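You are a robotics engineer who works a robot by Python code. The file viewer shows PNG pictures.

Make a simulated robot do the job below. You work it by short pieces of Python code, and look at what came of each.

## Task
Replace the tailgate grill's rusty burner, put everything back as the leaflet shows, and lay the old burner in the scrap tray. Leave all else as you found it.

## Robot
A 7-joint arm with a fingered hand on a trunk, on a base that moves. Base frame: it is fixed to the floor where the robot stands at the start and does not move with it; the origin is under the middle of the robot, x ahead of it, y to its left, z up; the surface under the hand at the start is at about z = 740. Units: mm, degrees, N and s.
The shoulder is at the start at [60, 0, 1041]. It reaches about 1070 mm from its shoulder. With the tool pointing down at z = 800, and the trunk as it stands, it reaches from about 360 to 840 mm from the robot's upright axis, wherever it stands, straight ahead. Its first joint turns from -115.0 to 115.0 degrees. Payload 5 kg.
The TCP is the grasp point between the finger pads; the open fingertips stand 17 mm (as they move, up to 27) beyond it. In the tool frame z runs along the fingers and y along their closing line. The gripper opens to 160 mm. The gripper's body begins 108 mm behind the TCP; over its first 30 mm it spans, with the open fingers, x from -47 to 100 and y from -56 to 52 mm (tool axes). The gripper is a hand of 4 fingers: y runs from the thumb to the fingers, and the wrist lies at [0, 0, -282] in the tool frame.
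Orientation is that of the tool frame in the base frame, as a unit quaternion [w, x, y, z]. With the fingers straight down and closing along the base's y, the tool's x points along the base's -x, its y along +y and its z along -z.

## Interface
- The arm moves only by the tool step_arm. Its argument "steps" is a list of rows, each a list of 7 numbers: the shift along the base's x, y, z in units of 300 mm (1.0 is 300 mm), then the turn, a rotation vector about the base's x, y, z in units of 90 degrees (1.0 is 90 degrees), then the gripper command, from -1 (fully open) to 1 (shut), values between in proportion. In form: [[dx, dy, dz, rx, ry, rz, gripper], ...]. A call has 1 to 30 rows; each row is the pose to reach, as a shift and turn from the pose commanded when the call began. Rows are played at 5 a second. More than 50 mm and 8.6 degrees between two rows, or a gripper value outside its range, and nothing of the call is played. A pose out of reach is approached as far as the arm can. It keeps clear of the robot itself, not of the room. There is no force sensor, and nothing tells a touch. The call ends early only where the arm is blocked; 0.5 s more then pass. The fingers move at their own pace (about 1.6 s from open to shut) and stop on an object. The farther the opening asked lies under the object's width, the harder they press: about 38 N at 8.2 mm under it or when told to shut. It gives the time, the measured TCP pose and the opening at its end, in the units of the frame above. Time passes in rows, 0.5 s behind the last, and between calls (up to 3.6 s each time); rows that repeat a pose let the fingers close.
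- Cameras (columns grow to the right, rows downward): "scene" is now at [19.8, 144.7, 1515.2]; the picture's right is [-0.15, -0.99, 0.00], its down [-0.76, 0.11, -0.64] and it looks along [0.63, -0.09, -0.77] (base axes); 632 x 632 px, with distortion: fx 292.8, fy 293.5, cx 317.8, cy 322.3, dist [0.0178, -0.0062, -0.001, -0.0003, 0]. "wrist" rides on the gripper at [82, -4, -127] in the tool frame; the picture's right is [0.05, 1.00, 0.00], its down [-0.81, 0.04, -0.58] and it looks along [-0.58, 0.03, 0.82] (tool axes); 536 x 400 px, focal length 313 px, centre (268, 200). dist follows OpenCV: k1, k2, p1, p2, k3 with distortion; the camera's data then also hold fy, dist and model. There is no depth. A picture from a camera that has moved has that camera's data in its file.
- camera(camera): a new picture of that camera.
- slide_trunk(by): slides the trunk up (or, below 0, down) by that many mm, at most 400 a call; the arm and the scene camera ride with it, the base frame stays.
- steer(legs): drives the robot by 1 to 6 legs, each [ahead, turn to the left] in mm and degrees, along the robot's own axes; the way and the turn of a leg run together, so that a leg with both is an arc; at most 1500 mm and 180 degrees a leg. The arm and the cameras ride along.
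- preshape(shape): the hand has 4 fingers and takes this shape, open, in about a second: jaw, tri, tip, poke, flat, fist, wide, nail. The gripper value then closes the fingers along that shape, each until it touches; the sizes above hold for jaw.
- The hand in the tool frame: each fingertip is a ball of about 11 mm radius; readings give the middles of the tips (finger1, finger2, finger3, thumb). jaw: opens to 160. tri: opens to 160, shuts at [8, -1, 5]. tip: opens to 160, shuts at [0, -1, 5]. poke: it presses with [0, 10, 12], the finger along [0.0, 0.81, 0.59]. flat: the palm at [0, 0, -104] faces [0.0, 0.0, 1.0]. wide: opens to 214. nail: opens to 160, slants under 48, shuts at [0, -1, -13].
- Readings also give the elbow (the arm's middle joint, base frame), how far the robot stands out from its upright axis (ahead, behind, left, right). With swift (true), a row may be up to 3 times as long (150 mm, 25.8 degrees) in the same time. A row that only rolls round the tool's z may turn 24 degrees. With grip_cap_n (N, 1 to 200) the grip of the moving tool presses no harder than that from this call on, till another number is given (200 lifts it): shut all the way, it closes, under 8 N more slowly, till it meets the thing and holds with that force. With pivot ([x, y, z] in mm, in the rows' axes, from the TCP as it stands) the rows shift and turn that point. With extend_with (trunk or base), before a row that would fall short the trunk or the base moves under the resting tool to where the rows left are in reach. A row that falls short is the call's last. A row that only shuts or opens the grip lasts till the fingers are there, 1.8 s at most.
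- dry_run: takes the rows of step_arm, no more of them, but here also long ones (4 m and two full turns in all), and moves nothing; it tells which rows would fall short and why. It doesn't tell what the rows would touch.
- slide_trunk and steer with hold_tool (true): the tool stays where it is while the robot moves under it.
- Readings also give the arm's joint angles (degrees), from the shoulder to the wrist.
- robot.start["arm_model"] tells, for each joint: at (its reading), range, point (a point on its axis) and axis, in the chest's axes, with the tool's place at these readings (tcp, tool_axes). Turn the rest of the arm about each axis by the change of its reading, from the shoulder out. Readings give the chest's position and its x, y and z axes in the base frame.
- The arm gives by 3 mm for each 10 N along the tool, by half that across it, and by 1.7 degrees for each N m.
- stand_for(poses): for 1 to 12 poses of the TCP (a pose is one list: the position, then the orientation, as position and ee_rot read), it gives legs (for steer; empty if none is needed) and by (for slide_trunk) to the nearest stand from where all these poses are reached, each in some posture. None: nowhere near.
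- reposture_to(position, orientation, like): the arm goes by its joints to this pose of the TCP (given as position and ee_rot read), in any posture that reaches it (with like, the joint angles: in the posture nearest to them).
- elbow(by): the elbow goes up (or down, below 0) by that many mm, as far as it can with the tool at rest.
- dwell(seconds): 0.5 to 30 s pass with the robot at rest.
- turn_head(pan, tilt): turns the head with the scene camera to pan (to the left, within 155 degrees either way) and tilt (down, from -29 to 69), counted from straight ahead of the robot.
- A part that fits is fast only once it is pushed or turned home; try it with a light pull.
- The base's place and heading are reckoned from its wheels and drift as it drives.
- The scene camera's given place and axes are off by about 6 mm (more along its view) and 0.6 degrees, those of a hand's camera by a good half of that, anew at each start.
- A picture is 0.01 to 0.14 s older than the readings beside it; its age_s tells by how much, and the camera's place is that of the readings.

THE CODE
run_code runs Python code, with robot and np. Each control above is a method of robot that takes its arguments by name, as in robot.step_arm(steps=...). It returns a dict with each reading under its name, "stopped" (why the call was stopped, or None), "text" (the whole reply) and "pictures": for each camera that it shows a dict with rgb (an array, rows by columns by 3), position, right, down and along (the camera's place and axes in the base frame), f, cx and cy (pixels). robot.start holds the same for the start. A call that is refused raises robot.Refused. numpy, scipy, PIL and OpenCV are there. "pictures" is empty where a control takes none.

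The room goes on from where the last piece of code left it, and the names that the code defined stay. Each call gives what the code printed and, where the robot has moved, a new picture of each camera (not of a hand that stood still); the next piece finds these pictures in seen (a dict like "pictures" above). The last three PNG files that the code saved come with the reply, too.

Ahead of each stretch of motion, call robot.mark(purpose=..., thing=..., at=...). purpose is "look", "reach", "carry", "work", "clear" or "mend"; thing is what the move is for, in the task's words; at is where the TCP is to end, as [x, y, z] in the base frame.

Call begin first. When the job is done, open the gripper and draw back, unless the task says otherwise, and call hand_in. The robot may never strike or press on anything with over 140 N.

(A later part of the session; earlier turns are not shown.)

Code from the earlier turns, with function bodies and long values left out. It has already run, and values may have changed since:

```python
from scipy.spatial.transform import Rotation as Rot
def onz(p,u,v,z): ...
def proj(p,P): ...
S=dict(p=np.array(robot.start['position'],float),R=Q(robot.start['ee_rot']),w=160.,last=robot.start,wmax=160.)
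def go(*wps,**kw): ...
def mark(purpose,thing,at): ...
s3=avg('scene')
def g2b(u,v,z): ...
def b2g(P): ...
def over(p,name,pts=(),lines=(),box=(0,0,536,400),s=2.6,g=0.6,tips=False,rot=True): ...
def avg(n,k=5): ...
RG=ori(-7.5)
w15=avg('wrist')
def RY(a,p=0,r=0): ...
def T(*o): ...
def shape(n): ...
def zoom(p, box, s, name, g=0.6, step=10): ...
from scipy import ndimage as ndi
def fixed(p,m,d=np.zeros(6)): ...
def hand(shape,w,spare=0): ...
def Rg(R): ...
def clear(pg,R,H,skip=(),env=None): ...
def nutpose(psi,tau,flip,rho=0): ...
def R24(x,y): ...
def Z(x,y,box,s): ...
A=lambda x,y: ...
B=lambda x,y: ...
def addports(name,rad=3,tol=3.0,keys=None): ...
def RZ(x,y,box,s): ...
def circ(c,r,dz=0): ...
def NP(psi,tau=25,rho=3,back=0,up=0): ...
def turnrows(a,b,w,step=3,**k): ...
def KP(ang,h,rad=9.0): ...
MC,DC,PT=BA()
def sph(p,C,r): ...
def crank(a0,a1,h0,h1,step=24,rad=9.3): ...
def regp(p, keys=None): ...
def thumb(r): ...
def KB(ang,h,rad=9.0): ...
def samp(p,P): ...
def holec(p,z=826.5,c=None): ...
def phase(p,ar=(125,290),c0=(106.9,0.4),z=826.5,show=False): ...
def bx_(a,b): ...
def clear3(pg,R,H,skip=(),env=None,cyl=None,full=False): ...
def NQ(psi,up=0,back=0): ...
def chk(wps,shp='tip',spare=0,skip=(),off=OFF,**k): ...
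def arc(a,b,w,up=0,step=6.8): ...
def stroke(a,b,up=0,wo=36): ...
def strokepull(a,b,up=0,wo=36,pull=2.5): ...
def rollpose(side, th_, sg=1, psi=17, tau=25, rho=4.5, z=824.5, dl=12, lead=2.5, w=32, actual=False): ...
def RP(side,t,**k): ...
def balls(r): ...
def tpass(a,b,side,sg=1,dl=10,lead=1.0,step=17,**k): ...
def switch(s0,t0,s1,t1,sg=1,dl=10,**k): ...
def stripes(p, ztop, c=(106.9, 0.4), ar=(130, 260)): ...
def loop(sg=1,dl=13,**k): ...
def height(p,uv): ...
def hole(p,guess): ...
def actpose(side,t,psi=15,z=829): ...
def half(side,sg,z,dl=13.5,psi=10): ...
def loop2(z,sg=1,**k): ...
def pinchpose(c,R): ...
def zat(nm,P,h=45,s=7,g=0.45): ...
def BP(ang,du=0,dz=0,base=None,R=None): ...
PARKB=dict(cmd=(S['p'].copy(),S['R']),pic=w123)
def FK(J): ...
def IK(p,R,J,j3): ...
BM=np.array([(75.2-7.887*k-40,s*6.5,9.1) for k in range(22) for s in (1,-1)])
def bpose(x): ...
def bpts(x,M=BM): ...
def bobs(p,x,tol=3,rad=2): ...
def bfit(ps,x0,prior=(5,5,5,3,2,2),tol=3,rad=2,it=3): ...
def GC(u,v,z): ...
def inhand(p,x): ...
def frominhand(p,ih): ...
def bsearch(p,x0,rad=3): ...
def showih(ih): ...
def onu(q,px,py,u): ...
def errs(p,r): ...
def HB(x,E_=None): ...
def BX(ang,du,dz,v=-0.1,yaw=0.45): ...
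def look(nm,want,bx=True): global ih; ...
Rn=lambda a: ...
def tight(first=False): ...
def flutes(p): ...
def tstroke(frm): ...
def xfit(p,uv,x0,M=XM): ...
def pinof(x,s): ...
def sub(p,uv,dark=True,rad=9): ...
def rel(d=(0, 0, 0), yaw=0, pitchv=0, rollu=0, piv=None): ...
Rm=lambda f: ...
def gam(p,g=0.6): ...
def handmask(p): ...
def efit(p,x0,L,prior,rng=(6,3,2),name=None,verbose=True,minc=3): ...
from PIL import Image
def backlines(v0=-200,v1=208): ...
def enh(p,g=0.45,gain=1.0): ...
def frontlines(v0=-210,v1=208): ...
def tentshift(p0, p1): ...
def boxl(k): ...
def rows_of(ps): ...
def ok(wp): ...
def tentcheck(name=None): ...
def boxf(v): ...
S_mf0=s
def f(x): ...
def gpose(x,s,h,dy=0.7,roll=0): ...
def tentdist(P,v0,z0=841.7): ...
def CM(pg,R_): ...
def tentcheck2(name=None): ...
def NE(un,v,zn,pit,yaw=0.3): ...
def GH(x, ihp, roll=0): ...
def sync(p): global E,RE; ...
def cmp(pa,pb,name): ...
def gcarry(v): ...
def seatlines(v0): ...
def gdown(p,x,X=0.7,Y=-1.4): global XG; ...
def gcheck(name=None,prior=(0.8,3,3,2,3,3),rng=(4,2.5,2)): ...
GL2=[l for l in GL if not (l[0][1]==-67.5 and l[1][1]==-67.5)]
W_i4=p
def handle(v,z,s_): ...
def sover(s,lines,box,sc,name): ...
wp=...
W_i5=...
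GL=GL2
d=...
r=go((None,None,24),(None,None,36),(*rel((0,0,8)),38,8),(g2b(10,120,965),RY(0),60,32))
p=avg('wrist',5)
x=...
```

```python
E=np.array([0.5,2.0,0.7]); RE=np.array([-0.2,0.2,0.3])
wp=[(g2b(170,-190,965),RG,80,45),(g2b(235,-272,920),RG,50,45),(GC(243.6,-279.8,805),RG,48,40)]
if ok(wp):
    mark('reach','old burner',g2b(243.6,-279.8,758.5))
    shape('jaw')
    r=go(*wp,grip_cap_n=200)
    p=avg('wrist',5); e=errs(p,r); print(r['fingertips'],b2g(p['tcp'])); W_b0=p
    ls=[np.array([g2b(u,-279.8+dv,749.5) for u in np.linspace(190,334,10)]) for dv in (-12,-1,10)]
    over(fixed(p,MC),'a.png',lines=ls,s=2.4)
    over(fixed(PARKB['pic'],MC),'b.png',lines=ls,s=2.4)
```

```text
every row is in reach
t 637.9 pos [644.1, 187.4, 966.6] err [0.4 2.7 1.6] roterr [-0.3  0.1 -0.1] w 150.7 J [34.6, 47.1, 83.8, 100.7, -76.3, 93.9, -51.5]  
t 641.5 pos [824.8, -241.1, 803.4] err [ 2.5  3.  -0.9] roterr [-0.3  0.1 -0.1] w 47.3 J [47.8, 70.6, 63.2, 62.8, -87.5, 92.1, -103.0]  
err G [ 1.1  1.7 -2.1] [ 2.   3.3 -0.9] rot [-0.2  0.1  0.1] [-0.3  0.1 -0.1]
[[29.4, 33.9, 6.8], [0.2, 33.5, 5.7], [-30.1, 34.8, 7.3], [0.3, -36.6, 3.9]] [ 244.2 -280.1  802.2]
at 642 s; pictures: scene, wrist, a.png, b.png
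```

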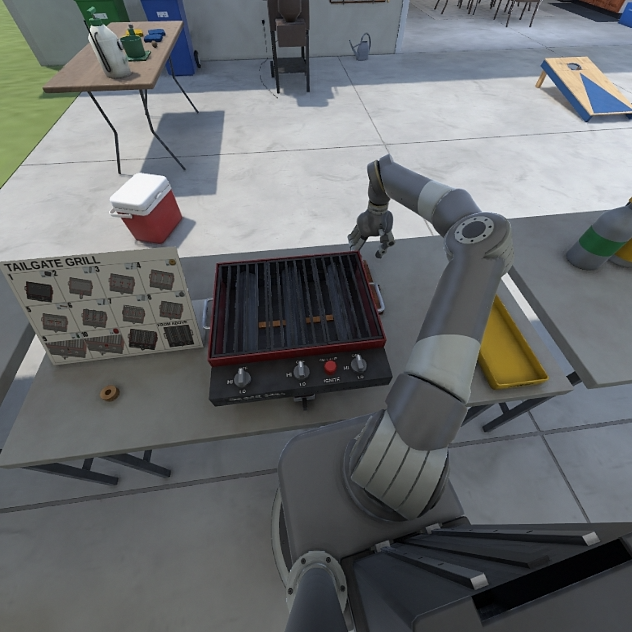

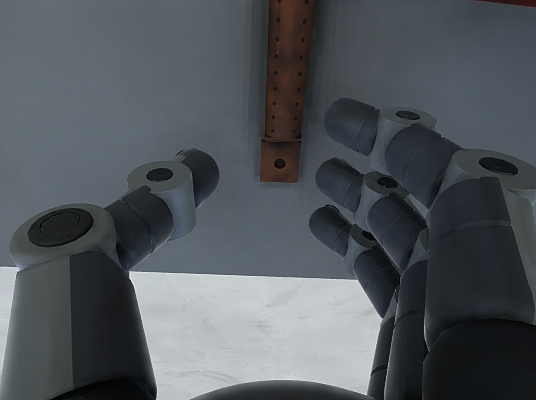

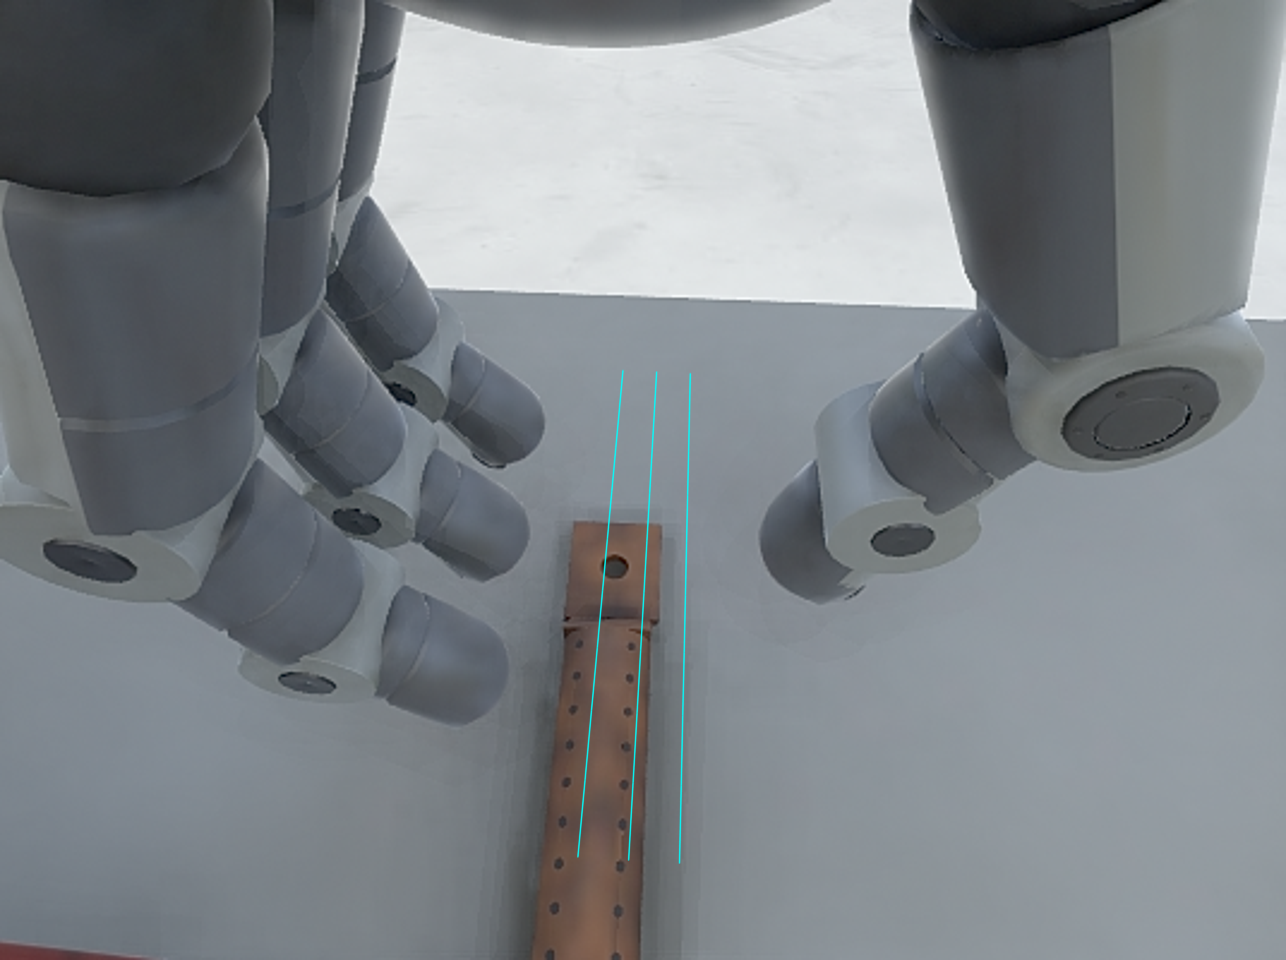

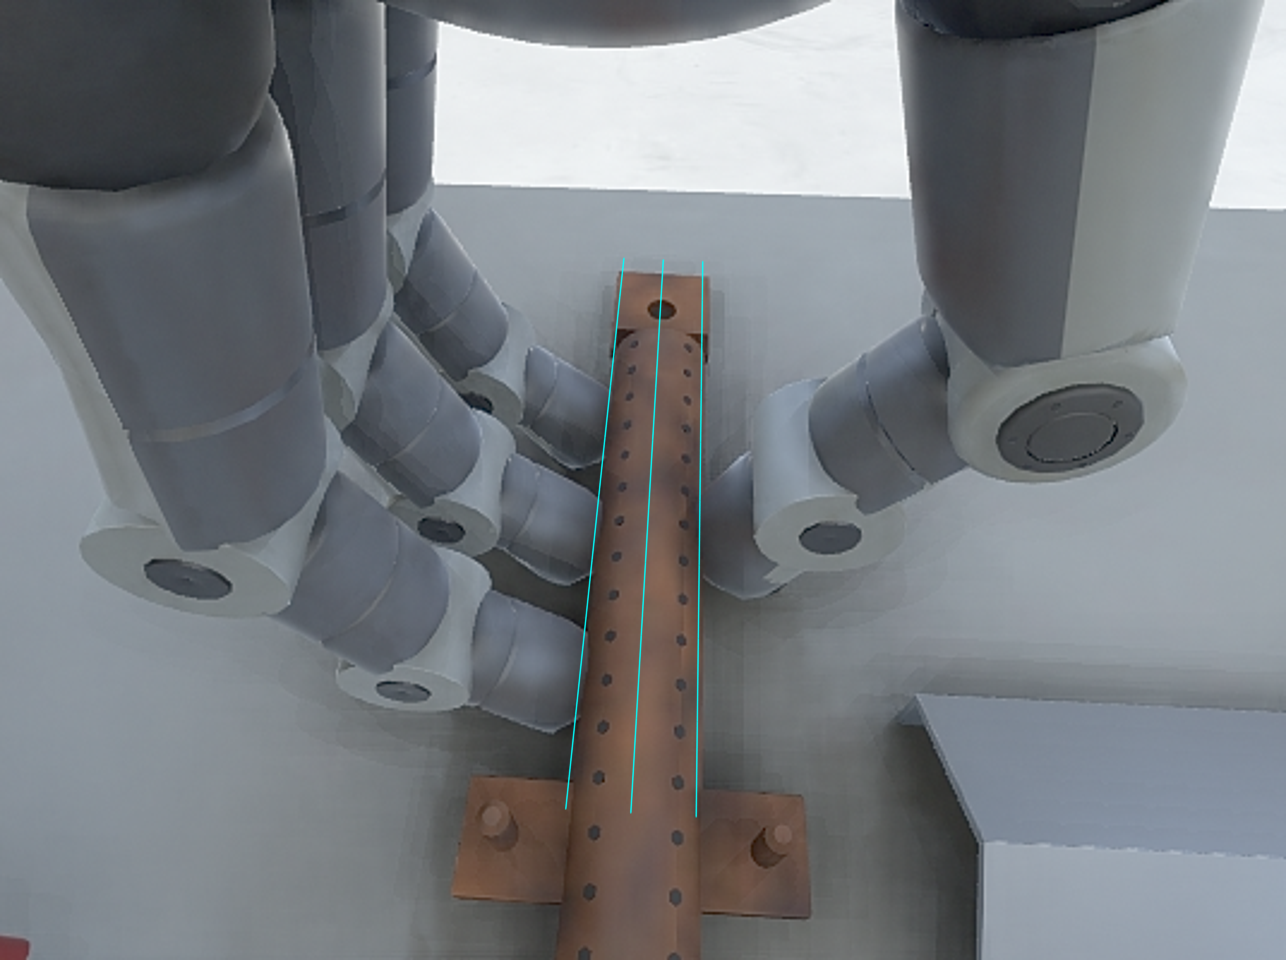

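```python
s=avg('scene',8)
print('ear now',b2g(onz(s,376,276,748)))
q=fixed(W_b0,MC)
print('tab end',b2g(onz(q,279.5,182,742)),'hole',b2g(onz(q,280,164,742)))
q2=fixed(PARKB['pic'],MC); print('parked hole',b2g(onz(q2,536-662/2.4,400-310/2.4,742)))
xb0=bsearch(PARKB['pic'],[253,-281,750,0,0,0])
for du in (195,200,205,210):
    try: xb=bsearch(W_b0,[du,-273,750,-0.5,0,0])
    except Exception as ex: print(ex)
zoom(s,(340,225,440,335),10,'a.png',g=0.55)
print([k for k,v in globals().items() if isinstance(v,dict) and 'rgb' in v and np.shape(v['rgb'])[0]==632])
```

```text
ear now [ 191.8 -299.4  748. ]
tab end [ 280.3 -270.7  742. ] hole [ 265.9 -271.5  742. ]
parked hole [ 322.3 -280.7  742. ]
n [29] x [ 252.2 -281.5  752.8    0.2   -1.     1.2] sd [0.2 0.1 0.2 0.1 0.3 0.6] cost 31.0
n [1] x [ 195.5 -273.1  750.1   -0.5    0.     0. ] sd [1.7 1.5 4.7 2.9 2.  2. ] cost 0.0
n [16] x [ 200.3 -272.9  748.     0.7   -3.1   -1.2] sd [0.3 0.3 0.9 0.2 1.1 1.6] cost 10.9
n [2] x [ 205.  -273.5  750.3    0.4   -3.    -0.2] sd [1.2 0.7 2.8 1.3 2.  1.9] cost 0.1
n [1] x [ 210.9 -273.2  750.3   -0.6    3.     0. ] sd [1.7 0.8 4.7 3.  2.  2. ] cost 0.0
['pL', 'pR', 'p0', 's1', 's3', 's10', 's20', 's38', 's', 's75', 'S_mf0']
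at 642 s; pictures: a.png
```

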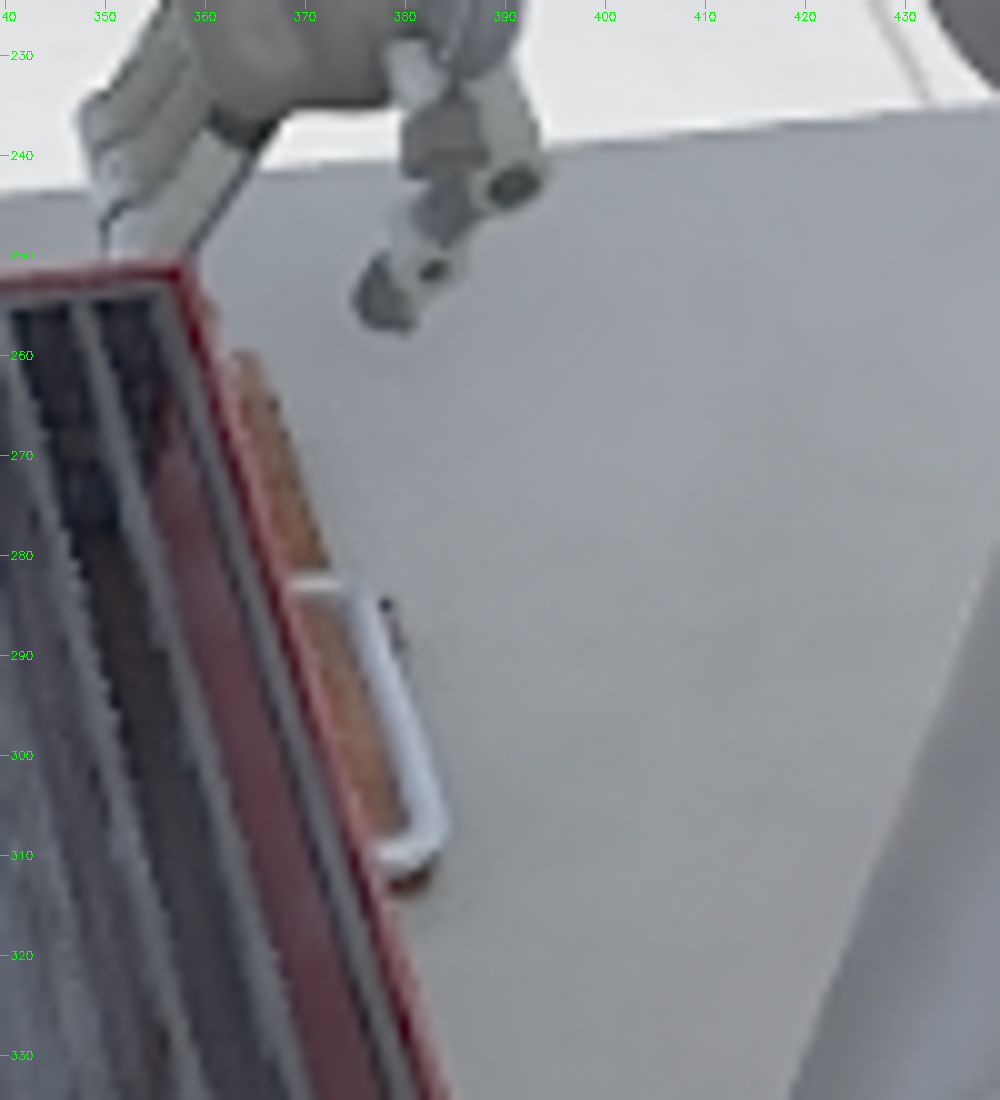

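```python
for k in ['s1','s3','s10','s20','s38','s75','S_mf0','s']:
    v=globals()[k]; print(k,np.round(v['position'],1),np.round(v['along'],3))
g=lambda v: (np.clip(np.array(v['rgb'],float)/255,0,1)**0.6*255)
a=g(s3)[210:490]; b=g(s)[210:490]; c=g(S_mf0)[210:490]
Image.fromarray(np.vstack([a,b]).astype(np.uint8)).resize((1264,1120),Image.BICUBIC).save('a.png')
d=np.clip(np.abs(b/b.mean()-c/c.mean()).sum(2)*300,0,255)
Image.fromarray(d.astype(np.uint8)).resize((1264,560),Image.BICUBIC).save('b.png')
print(S['last']['text'])
```

```text
s1 [  -2.6   99.2 1515.6] [ 0.5 -0.5 -0.8]
s3 [  -2.7   99.8 1515.6] [ 0.5 -0.5 -0.8]
s10 [ 113.4  136.8 1508.8] [ 0.6 -0.1 -0.8]
s20 [ 113.7  137.6 1508.7] [ 0.6 -0.1 -0.8]
s38 [ 113.7  136.3 1508.9] [ 0.6 -0.1 -0.8]
s75 [ 113.3  136.9 1508.8] [ 0.6 -0.1 -0.8]
S_mf0 [ 113.3  136.6 1508.4] [ 0.6 -0.1 -0.8]
s [ 113.5  136.5 1510.3] [ 0.6 -0.1 -0.8]
t: 641.5
position: [824.8, -241.1, 803.4]
ee_rot: [-0.001, 0.066, 0.998, -0.003]
gripper_width: 47.3
shape: jaw
fingertips: [[29.4, 33.9, 6.8], [0.2, 33.5, 5.7], [-30.1, 34.8, 7.3], [0.3, -36.6, 3.9]]
joint angles: [47.8, 70.6, 63.2, 62.8, -87.5, 92.1, -103.0]
elbow: [437.1, -250.7, 1153.8]
joints allow a turn about the tool's z of: [270.0, -60.0]
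trunk travel left (down, up): [-650.0, 340.0]
robot x, y, heading: [99.8, 0.4, 0.0]
stands out: [783.0, 302.0, 345.0, 345.0]
chest position: [99.2, -0.5, 1042.6]
chest axes: [[1.0, -0.0002, -0.0002], [0.0002, 1.0, 0.0003], [0.0002, -0.0003, 1.0]]
head pan, tilt: [-15.0, 55.0]
at 642 s; pictures: a.png, b.png
```

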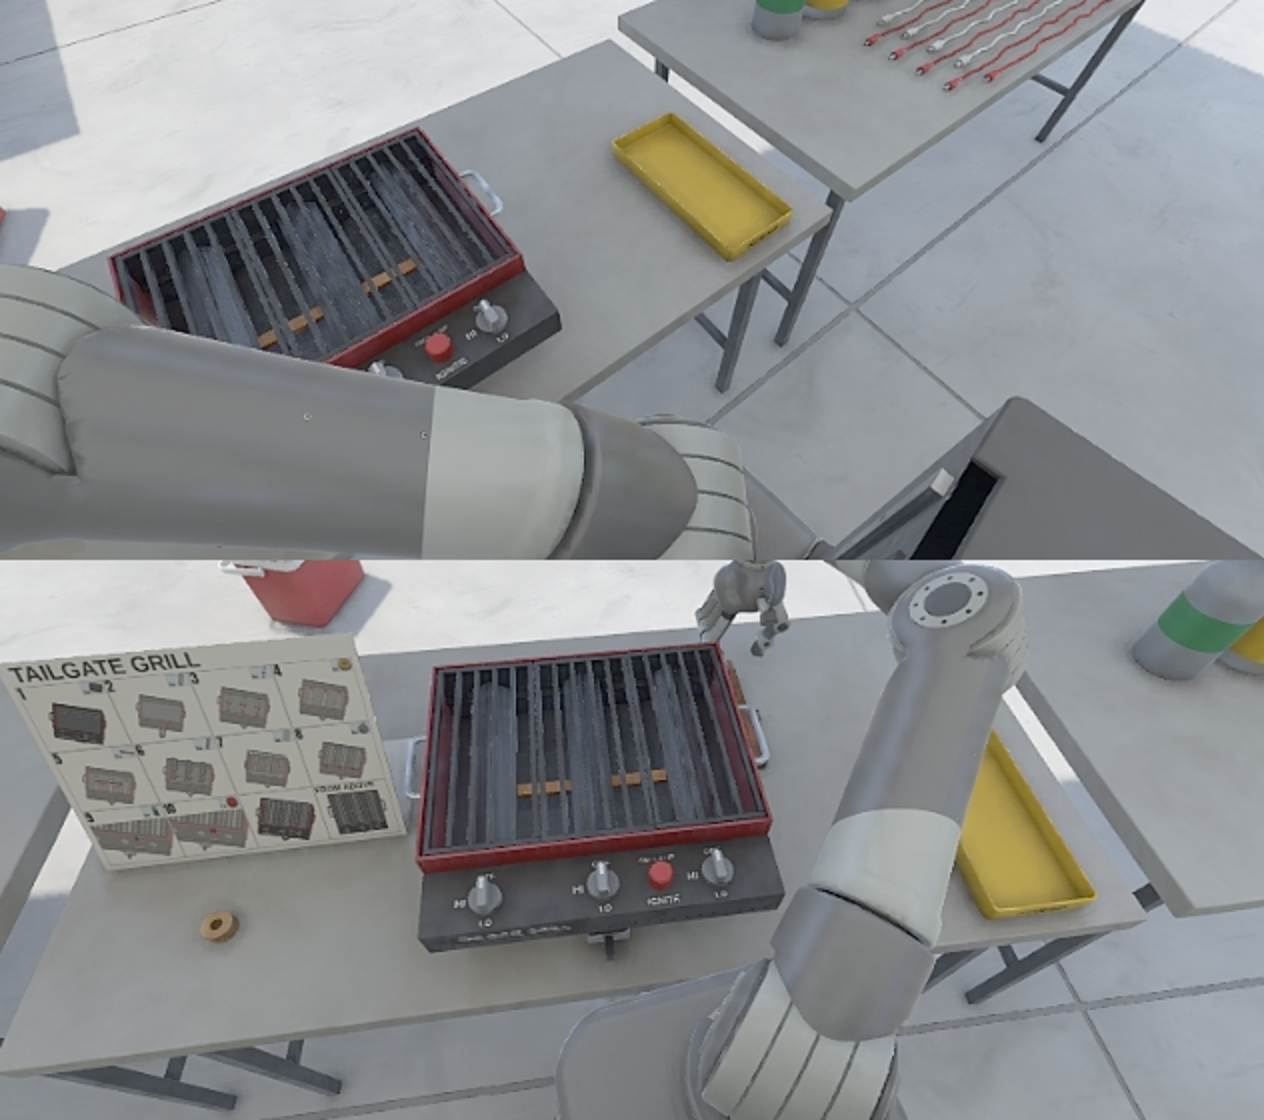

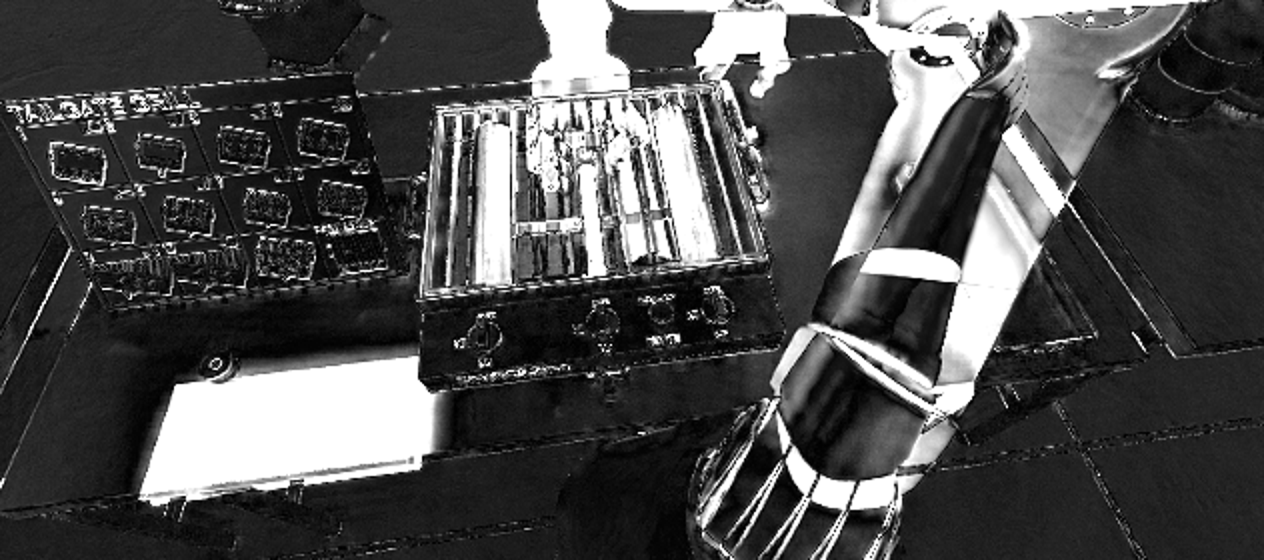

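```python
best=None
for du in np.arange(194,201,1.0):
    for dz in (749,751,753):
        x0=[du,-272.6,dz,0.2,-1,0]; q_,o=bobs(W_b0,x0,2.0,3)
        if len(o):
            er=np.linalg.norm(proj(q_,bpts(x0,BM[o[:,0].astype(int)]))-o[:,1:],axis=1); sc=(2.5-er).sum()
            if best is None or sc>best[0]: best=(sc,x0)
xb=bfit([W_b0],best[1],rad=3,tol=2.5,it=4)
E=np.array([1.5,2.4,-0.5]); RE=np.array([-0.25,0.1,0.0])
R=Rot.from_rotvec(np.radians(-RE))*RY(0.3)
V=xb[1]-29.5; U=xb[0]-6
env={'grill':(np.array([-165,-214.5,778.]),np.array([164,214,900.])),'table':(np.array([-300,-700,700.]),np.array([365,700,738.]))}
for pg,w_ in (((225,V+2,795),80),((U,V,777),90),((U,V,758.5),90),((U,V,758.5),20)): print(pg,clear3(np.array(pg),R,hand('jaw',w_),env=env,cyl={},full=True))
wp=[(GC(225,V+2,795),R,80,25),(GC(U,V,777),R,90,25),(GC(U,V,764),R,90,13),(GC(U,V,759),R,90,5)]
if ok(wp):
    mark('reach','old burner',g2b(U,V,758.5))
    r=go(*wp)
    p=avg('wrist',5); e=errs(p,r); print(r['fingertips'],b2g(p['tcp'])); W_b1=p
    over(fixed(p,MC),'a.png',s=2.4)
```

```text
n [16] x [ 200.2 -272.9  748.3    0.7   -2.7   -1.1] sd [0.4 0.2 1.  0.2 1.2 1.5] cost 11.1
(225, np.float64(-300.3761756602486), 795) [(24.5, 'f1', 'grill'), (36.2, 'th', 'table'), (36.7, 'f1', 'table'), (36.7, 'f2', 'table')]
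(np.float64(194.1452975277758), np.float64(-302.3761756602486), 777) [(9.5, 'f1', 'grill'), (18.7, 'th', 'table'), (18.9, 'f1', 'table'), (18.9, 'f2', 'table')]
(np.float64(194.1452975277758), np.float64(-302.3761756602486), 758.5) [(0.2, 'th', 'table'), (0.4, 'f1', 'table'), (0.4, 'f2', 'table'), (0.5, 'f3', 'table')]
(np.float64(194.1452975277758), np.float64(-302.3761756602486), 758.5) [(-1.1, 'th', 'table'), (-0.3, 'f1', 'table'), (-0.3, 'f2', 'table'), (-0.3, 'f3', 'table')]
every row is in reach
t 643.1 pos [770.1, -257.6, 758.7] err [ 0.8  2.7 -0.8] roterr [-0.1 -0.   0.1] w 90.0 J [57.0, 70.6, 63.9, 76.6, -87.8, 83.9, -96.6]  
err G [ 0.4  1.5 -0.7] [ 0.4  2.8 -0.8] rot [-0.2  0.1  0.4] [-0.1 -0.   0.1]
[[30.6, 56.0, 7.1], [0.2, 54.6, 6.7], [-29.8, 55.1, 6.9], [0.7, -57.5, 4.2]] [ 193.  -303.2  758.8]
at 643 s; pictures: scene, wrist, a.png
```

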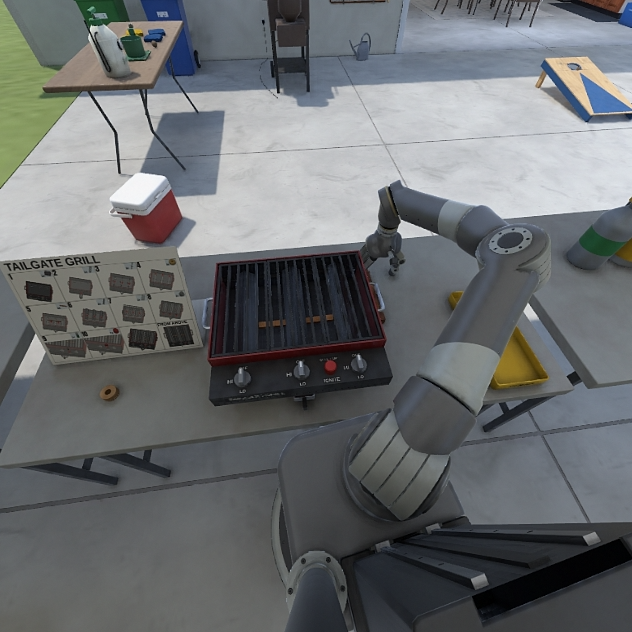

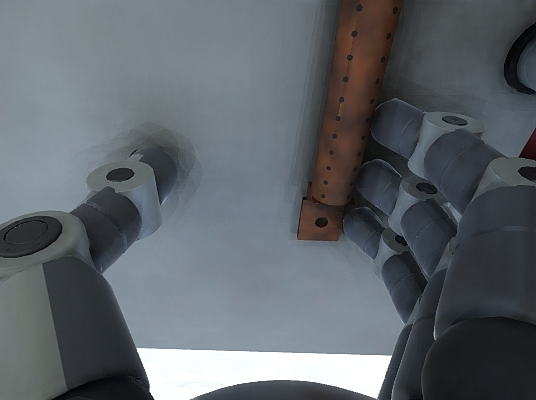

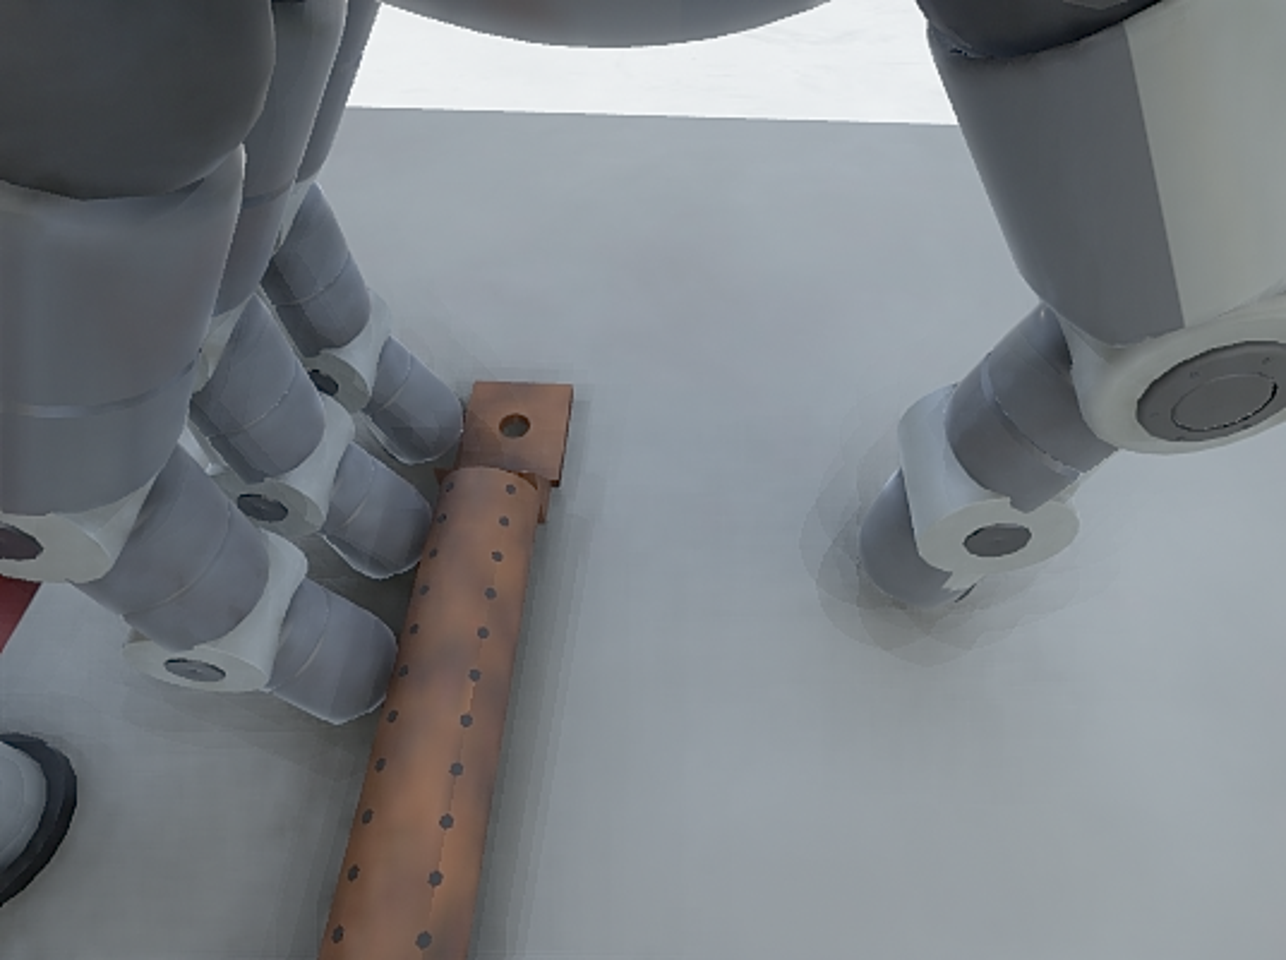

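```python
q1=fixed(W_b1,MC)
print('hole now',b2g(onz(q1,321,222.5,742)),b2g(onz(q1,321,222.5,746)))
print(T((q,280,164),(q1,321,222.5)) if True else '')
s=avg('scene',8); zoom(s,(340,225,440,335),10,'a.png',g=0.55)
p=avg('wrist',3); print(np.abs(p['rgb']-W_b1['rgb']).mean())
```

```text
hole now [ 228.7 -269.6  742. ] [ 225.5 -270.7  746. ]
(array([ 297.2, -258.1,  668.8]), [11.6, 11.6])
2.780857483416252
at 643 s; pictures: a.png
```

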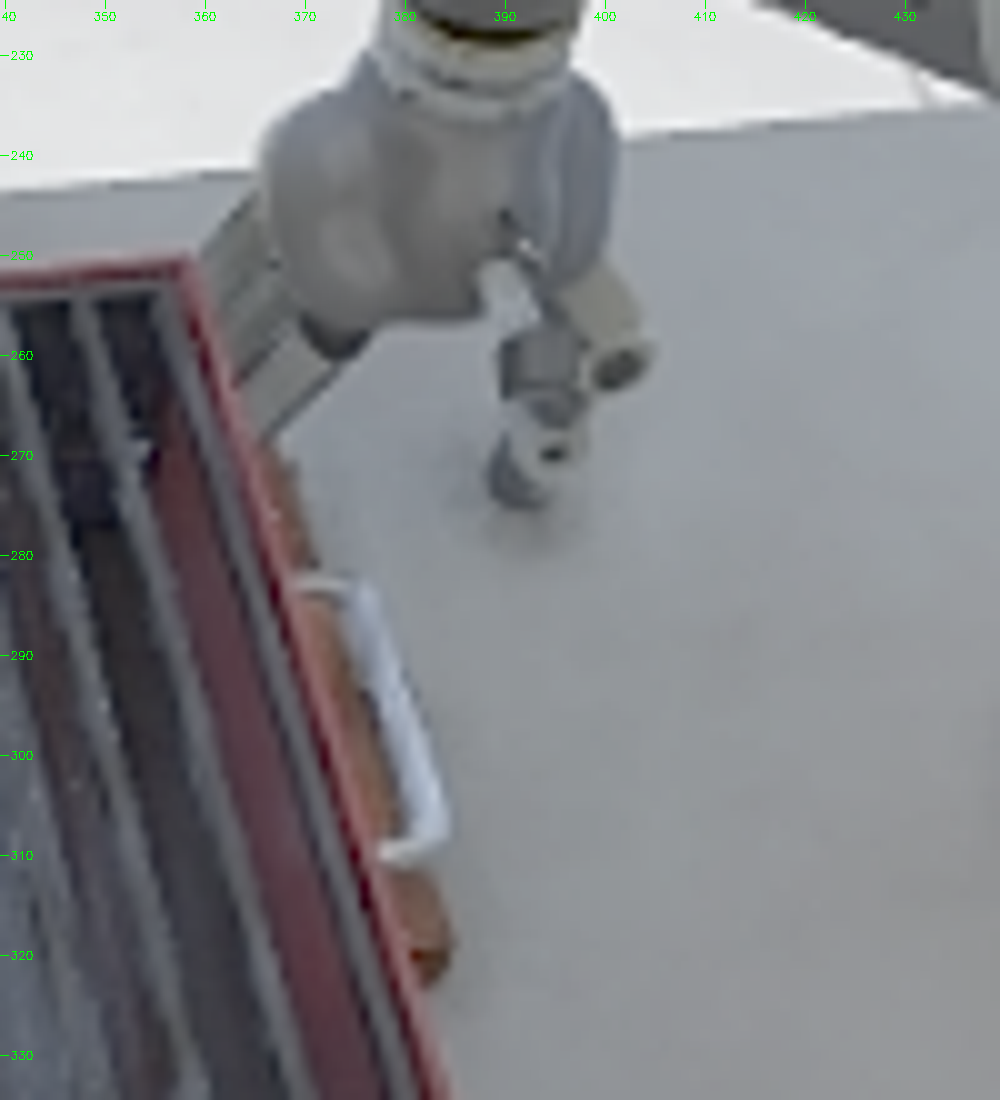

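```python
def tabend(p):
    a=np.array(p['rgb'],float); m=(a[...,0]>1.35*a[...,2])&(a[...,0]>a[...,1]*1.25)&(a[...,1]>0.45*a[...,0])&(a[...,0]>50); m[:,400:]=0; m[:,:200]=0
    m=ndi.binary_opening(m,iterations=2); lab,n=ndi.label(m); k=np.argmax(np.bincount(lab.ravel())[1:])+1; rr,cc=np.where(ndi.binary_closing(m,iterations=1))
    top=rr.max(); return b2g(onz(fixed(p,MC),cc[rr>top-4].mean(),top+0.5,742))
print(tabend(W_b0),tabend(W_b1),tabend(p))
pn=avg('wrist',1); te=tabend(pn); print('now',te)
U=te[0]-15-78; print('U',U)
if 105<U<175:
    mark('reach','old burner',g2b(U,-302,759))
    du=U-193
    P1,R1=rel((du,0,0.8))
    r=go((P1,R1,86,48),(None,None,62),(*rel((du,0,-0.3)),40),(None,None,0),(None,None,0),(None,None,0),grip_cap_n=200)
    p=avg('wrist',3); e=errs(p,r); print(r['fingertips'],b2g(p['tcp']),tabend(p)); W_b2=p
    over(fixed(p,MC),'a.png',s=2.4)
```

```text
[ 279.9 -270.6  742. ] [ 243.2 -268.5  742. ] [ 243.2 -268.5  742. ]
now [ 243.2 -268.5  742. ]
U 150.1584345008697
t 646.7 pos [727.7, -251.9, 759.8] err [0.9 2.8 0.6] roterr [-0.  -0.   0.1] w 21.1 J [63.0, 68.2, 65.4, 87.0, -88.0, 80.9, -91.7]  
err G [ 1.2  1.6 -0.9] [0.5 2.9 0.6] rot [-0.2  0.   0.3] [-0.  -0.   0.1]
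[[29.9, 29.9, 4.7], [-0.6, 24.1, 5.5], [-30.2, 19.5, 6.2], [-0.2, -14.5, 2.3]] [ 151.  -303.2  758.3] [ 241.8 -310.6  742. ]
at 647 s; pictures: scene, wrist, a.png
```

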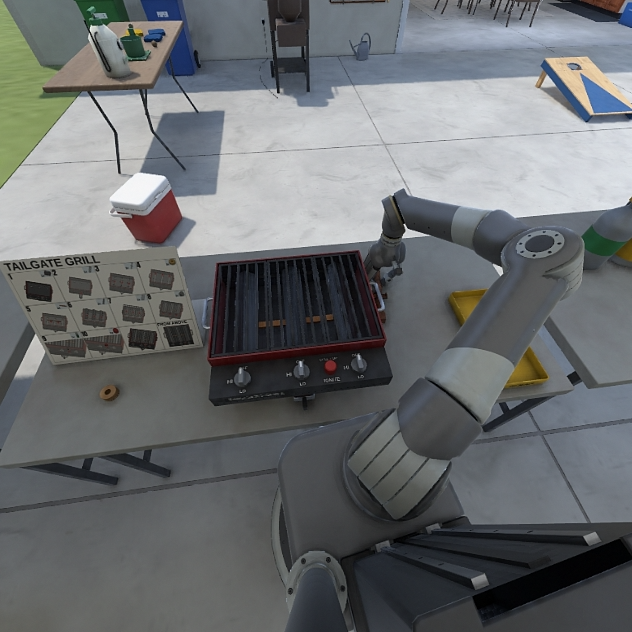

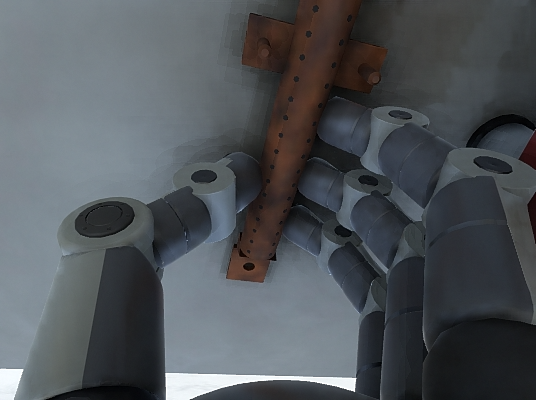

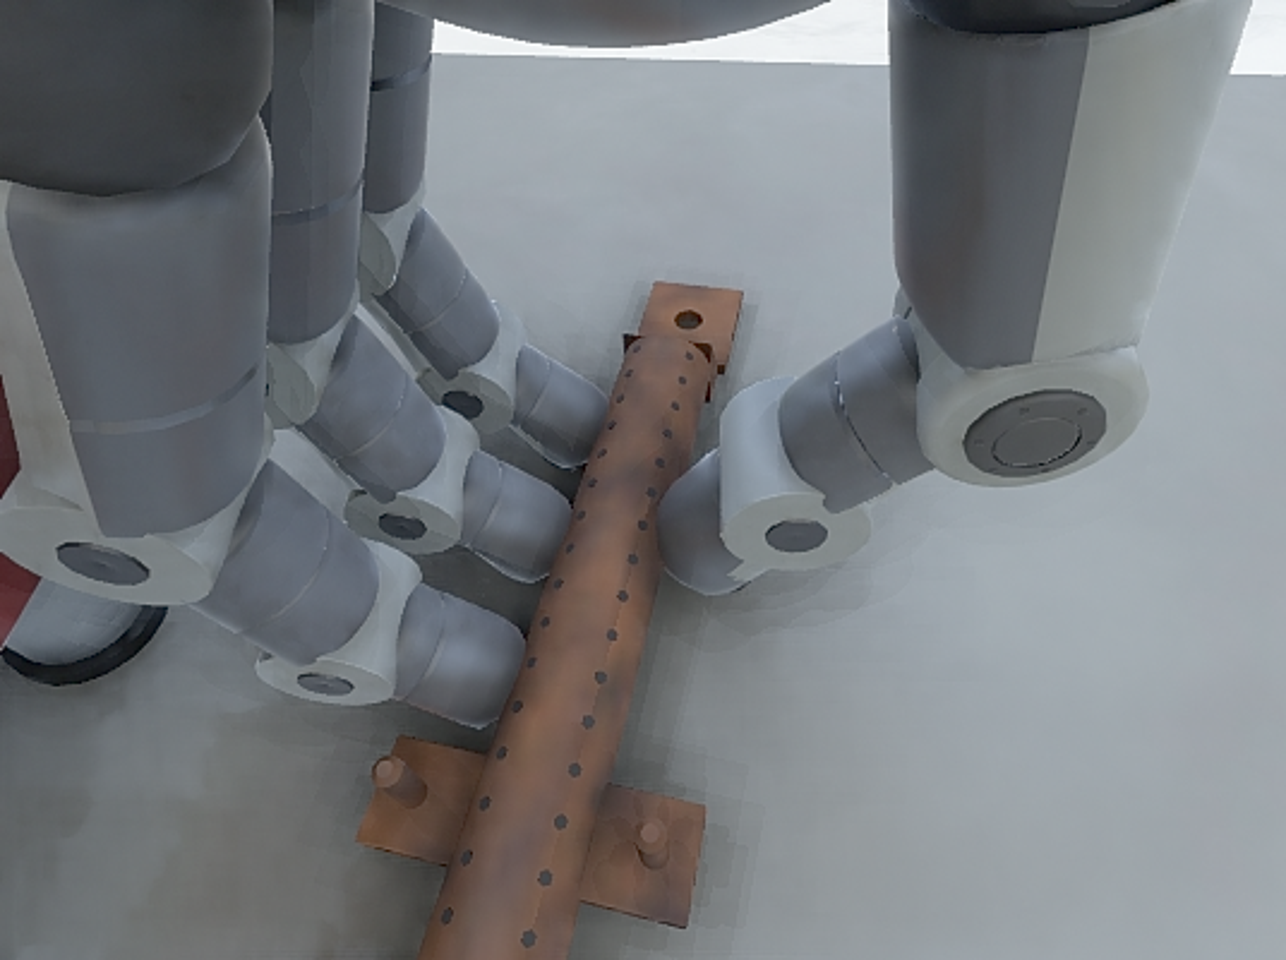

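```python
mark('carry','old burner',g2b(-65,-592,763))
r=go((*rel((0,0,2)),0,2),(*rel((0,-2,8)),0,3.5),(*rel((0,-18,35)),0,11))
p=avg('wrist',4); e=errs(p,r); print(r['fingertips'],b2g(p['tcp'])); W_b3=p
over(fixed(p,MC),'a.png',s=2.4)
s=avg('scene',6); zoom(s,(340,230,580,410),5,'b.png',g=0.55)
```

```text
t 648.4 pos [726.2, -270.6, 795.0] err [1.7 2.  0.8] roterr [-0.3 -0.2  0.2] w 20.7 J [64.7, 65.6, 67.0, 85.6, -86.5, 84.0, -96.1]  
err G [0.4 1.7 0.6] [1.4 2.2 0.8] rot [-0.1 -0.2  0.4] [-0.3 -0.2  0.2]
[[30.5, 30.7, 6.6], [-0.6, 24.1, 5.5], [-30.2, 19.5, 6.2], [-0.2, -15.4, 2.2]] [ 150.2 -321.   794.8]
at 648 s; pictures: scene, wrist, a.png, b.png
```

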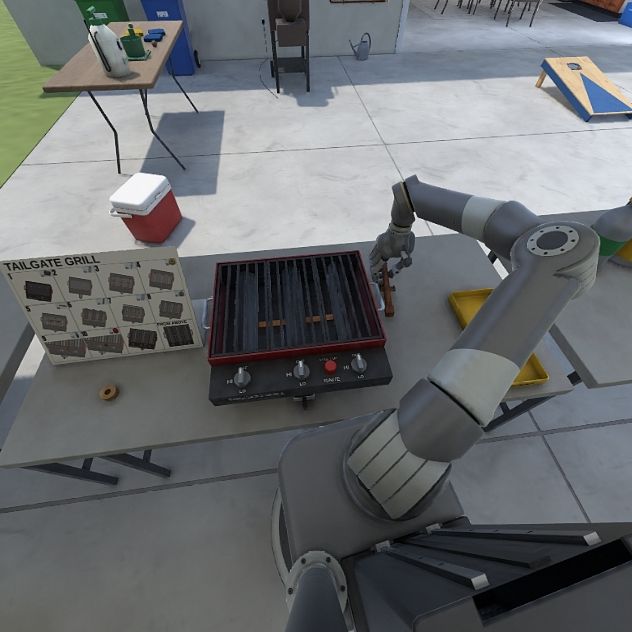

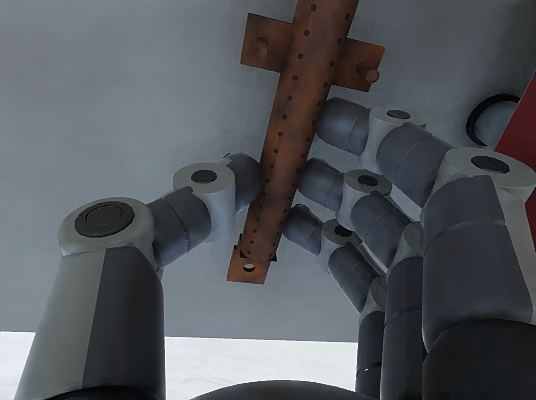

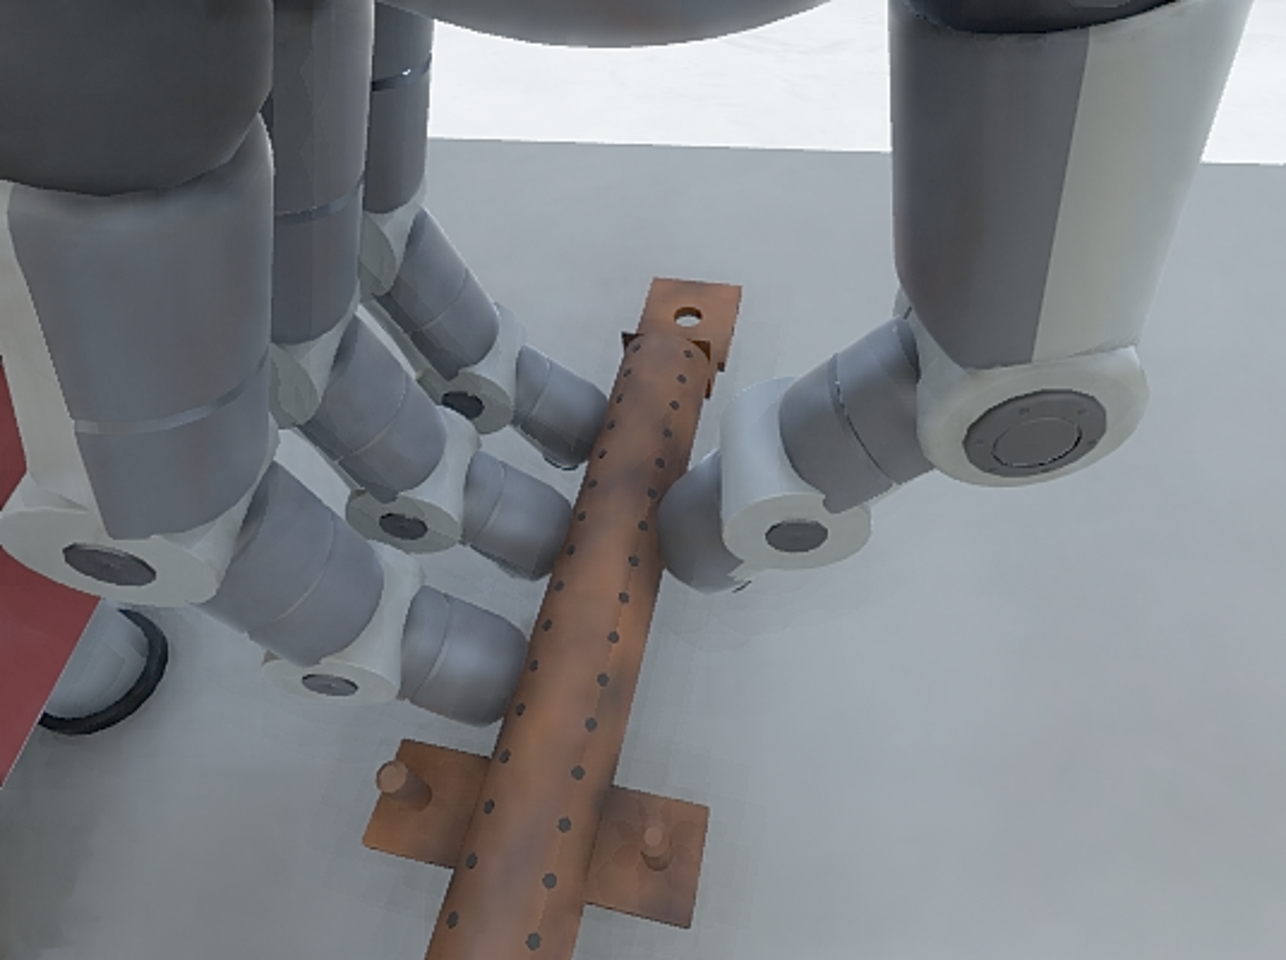

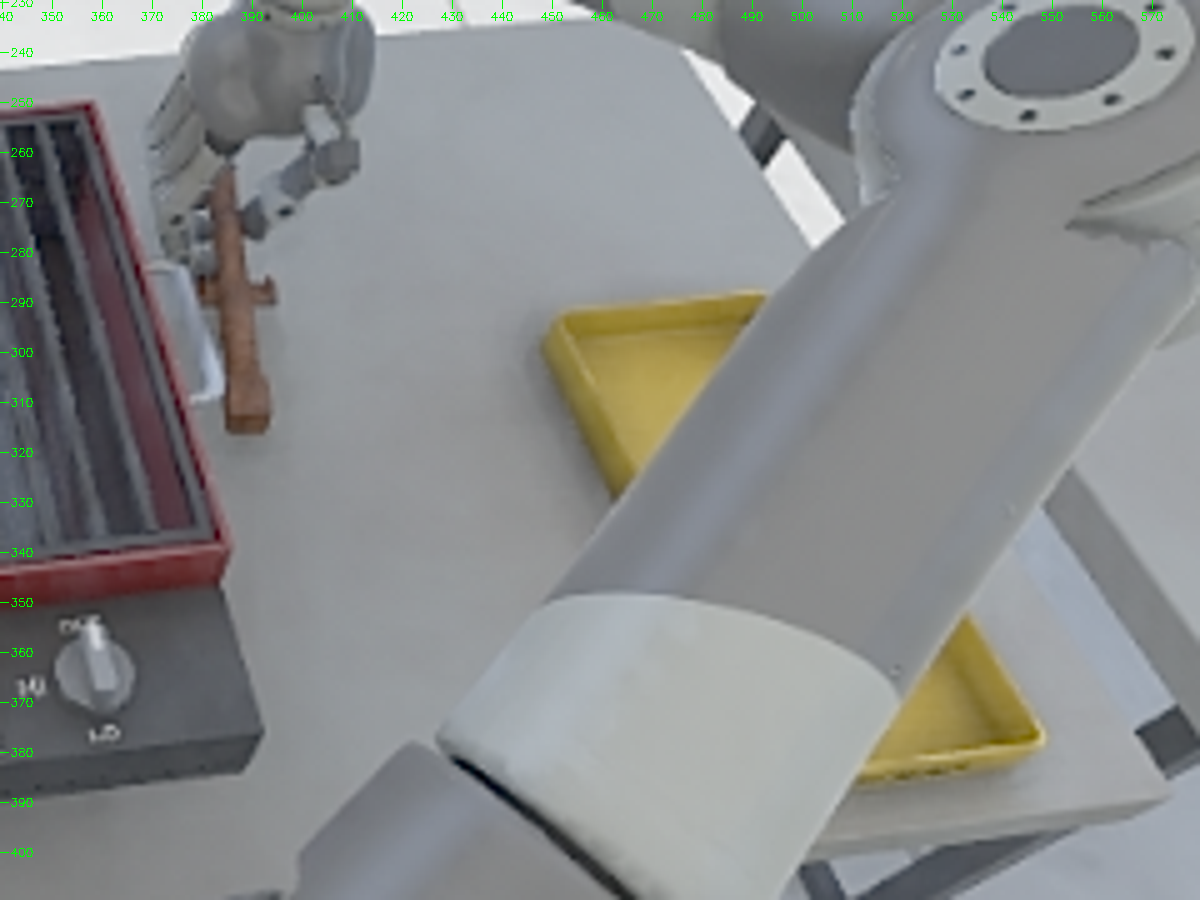

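```python
C=np.array([b2g(onz(s,a_,b_,762)) for a_,b_ in ((449,293),(495,289),(548,379),(495,387))]); print(C.round(0)); ctr=C.mean(0); ax=(C[0]+C[1]-C[2]-C[3]); tyaw=np.degrees(np.arctan2(ax[1],ax[0])); print(ctr,tyaw)
t=b2g(W_b3['tcp']); best=None
for du in np.arange(3,15,1.0):
    for dv in (1,2.5,4):
        for yw in (-11,-10,-9,-8):
            x0=[t[0]+du,t[1]+dv,t[2]-6,yw,-1,0]; q_,o=bobs(W_b3,x0,2.0,3)
            if len(o):
                er=np.linalg.norm(proj(q_,bpts(x0,BM[o[:,0].astype(int)]))-o[:,1:],axis=1); sc=(2.5-er).sum()
                if best is None or sc>best[0]: best=(sc,x0)
xb=bfit([W_b3],best[1],rad=3,tol=2.5,it=4); ih=inhand(W_b3,xb); showih(ih)
E=np.array([1.0,1.8,0.5]); RE=np.array([-0.2,-0.1,0.3])
uo=ctr[0]+44
wp=[(*HB([135,-390,812,-7,xb[4],xb[5]]),0,30),(*HB([uo+25,ctr[1]+25,815,tyaw,-1,xb[5]]),0,42),(*HB([uo,ctr[1],795,tyaw,-1,xb[5]]),0,22),(*HB([uo,ctr[1],772,tyaw,-1,xb[5]]),0,12)]
if ok(wp) and abs(xb[3]+9.5)<3 and abs(xb[4])<3:
    r=go(*wp)
    p=avg('wrist',4); e=errs(p,r); print(r['fingertips'],b2g(p['tcp']),r['elbow']); W_b4=p
    x=bsearch(p,frominhand(p,ih))
    over(fixed(p,MC),'a.png',s=2.4)
```

```text
[[  69. -515.  762.]
 [  65. -674.  762.]
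 [-260. -662.  762.]
 [-264. -509.  762.]]
[ -97.5 -589.8  762. ] -1.517447797969321
n [28] x [ 159.9 -317.8  787.6   -9.    -1.1   -4.2] sd [0.1 0.1 0.1 0.1 0.2 0.6] cost 23.2
in hand [-9.7  3.   7.2] [-170.2    0.8  175.6]
every row is in reach
t 651.4 pos [479.1, -513.3, 780.0] err [1.9 2.3 1.3] roterr [-0.3  0.1  0.1] w 20.6 J [99.1, 64.9, 65.8, 90.7, -85.9, 80.4, -132.7]  
err G [ 1.9  1.7 -0.3] [1.6 2.6 1.3] rot [-0.3  0.1  0.3] [-0.3  0.1  0.1]
[[30.4, 28.8, 6.1], [-0.6, 24.1, 5.5], [-30.2, 19.5, 6.2], [-0.2, -15.4, 2.2]] [ -61.8 -594.3  778.4] [140.4, -357.9, 1191.2]
n [30] x [ -52.4 -590.1  771.    -1.3   -0.6   -4.3] sd [0.1 0.1 0.1 0.1 0.2 0.6] cost 30.6
at 651 s; pictures: scene, wrist, a.png
```

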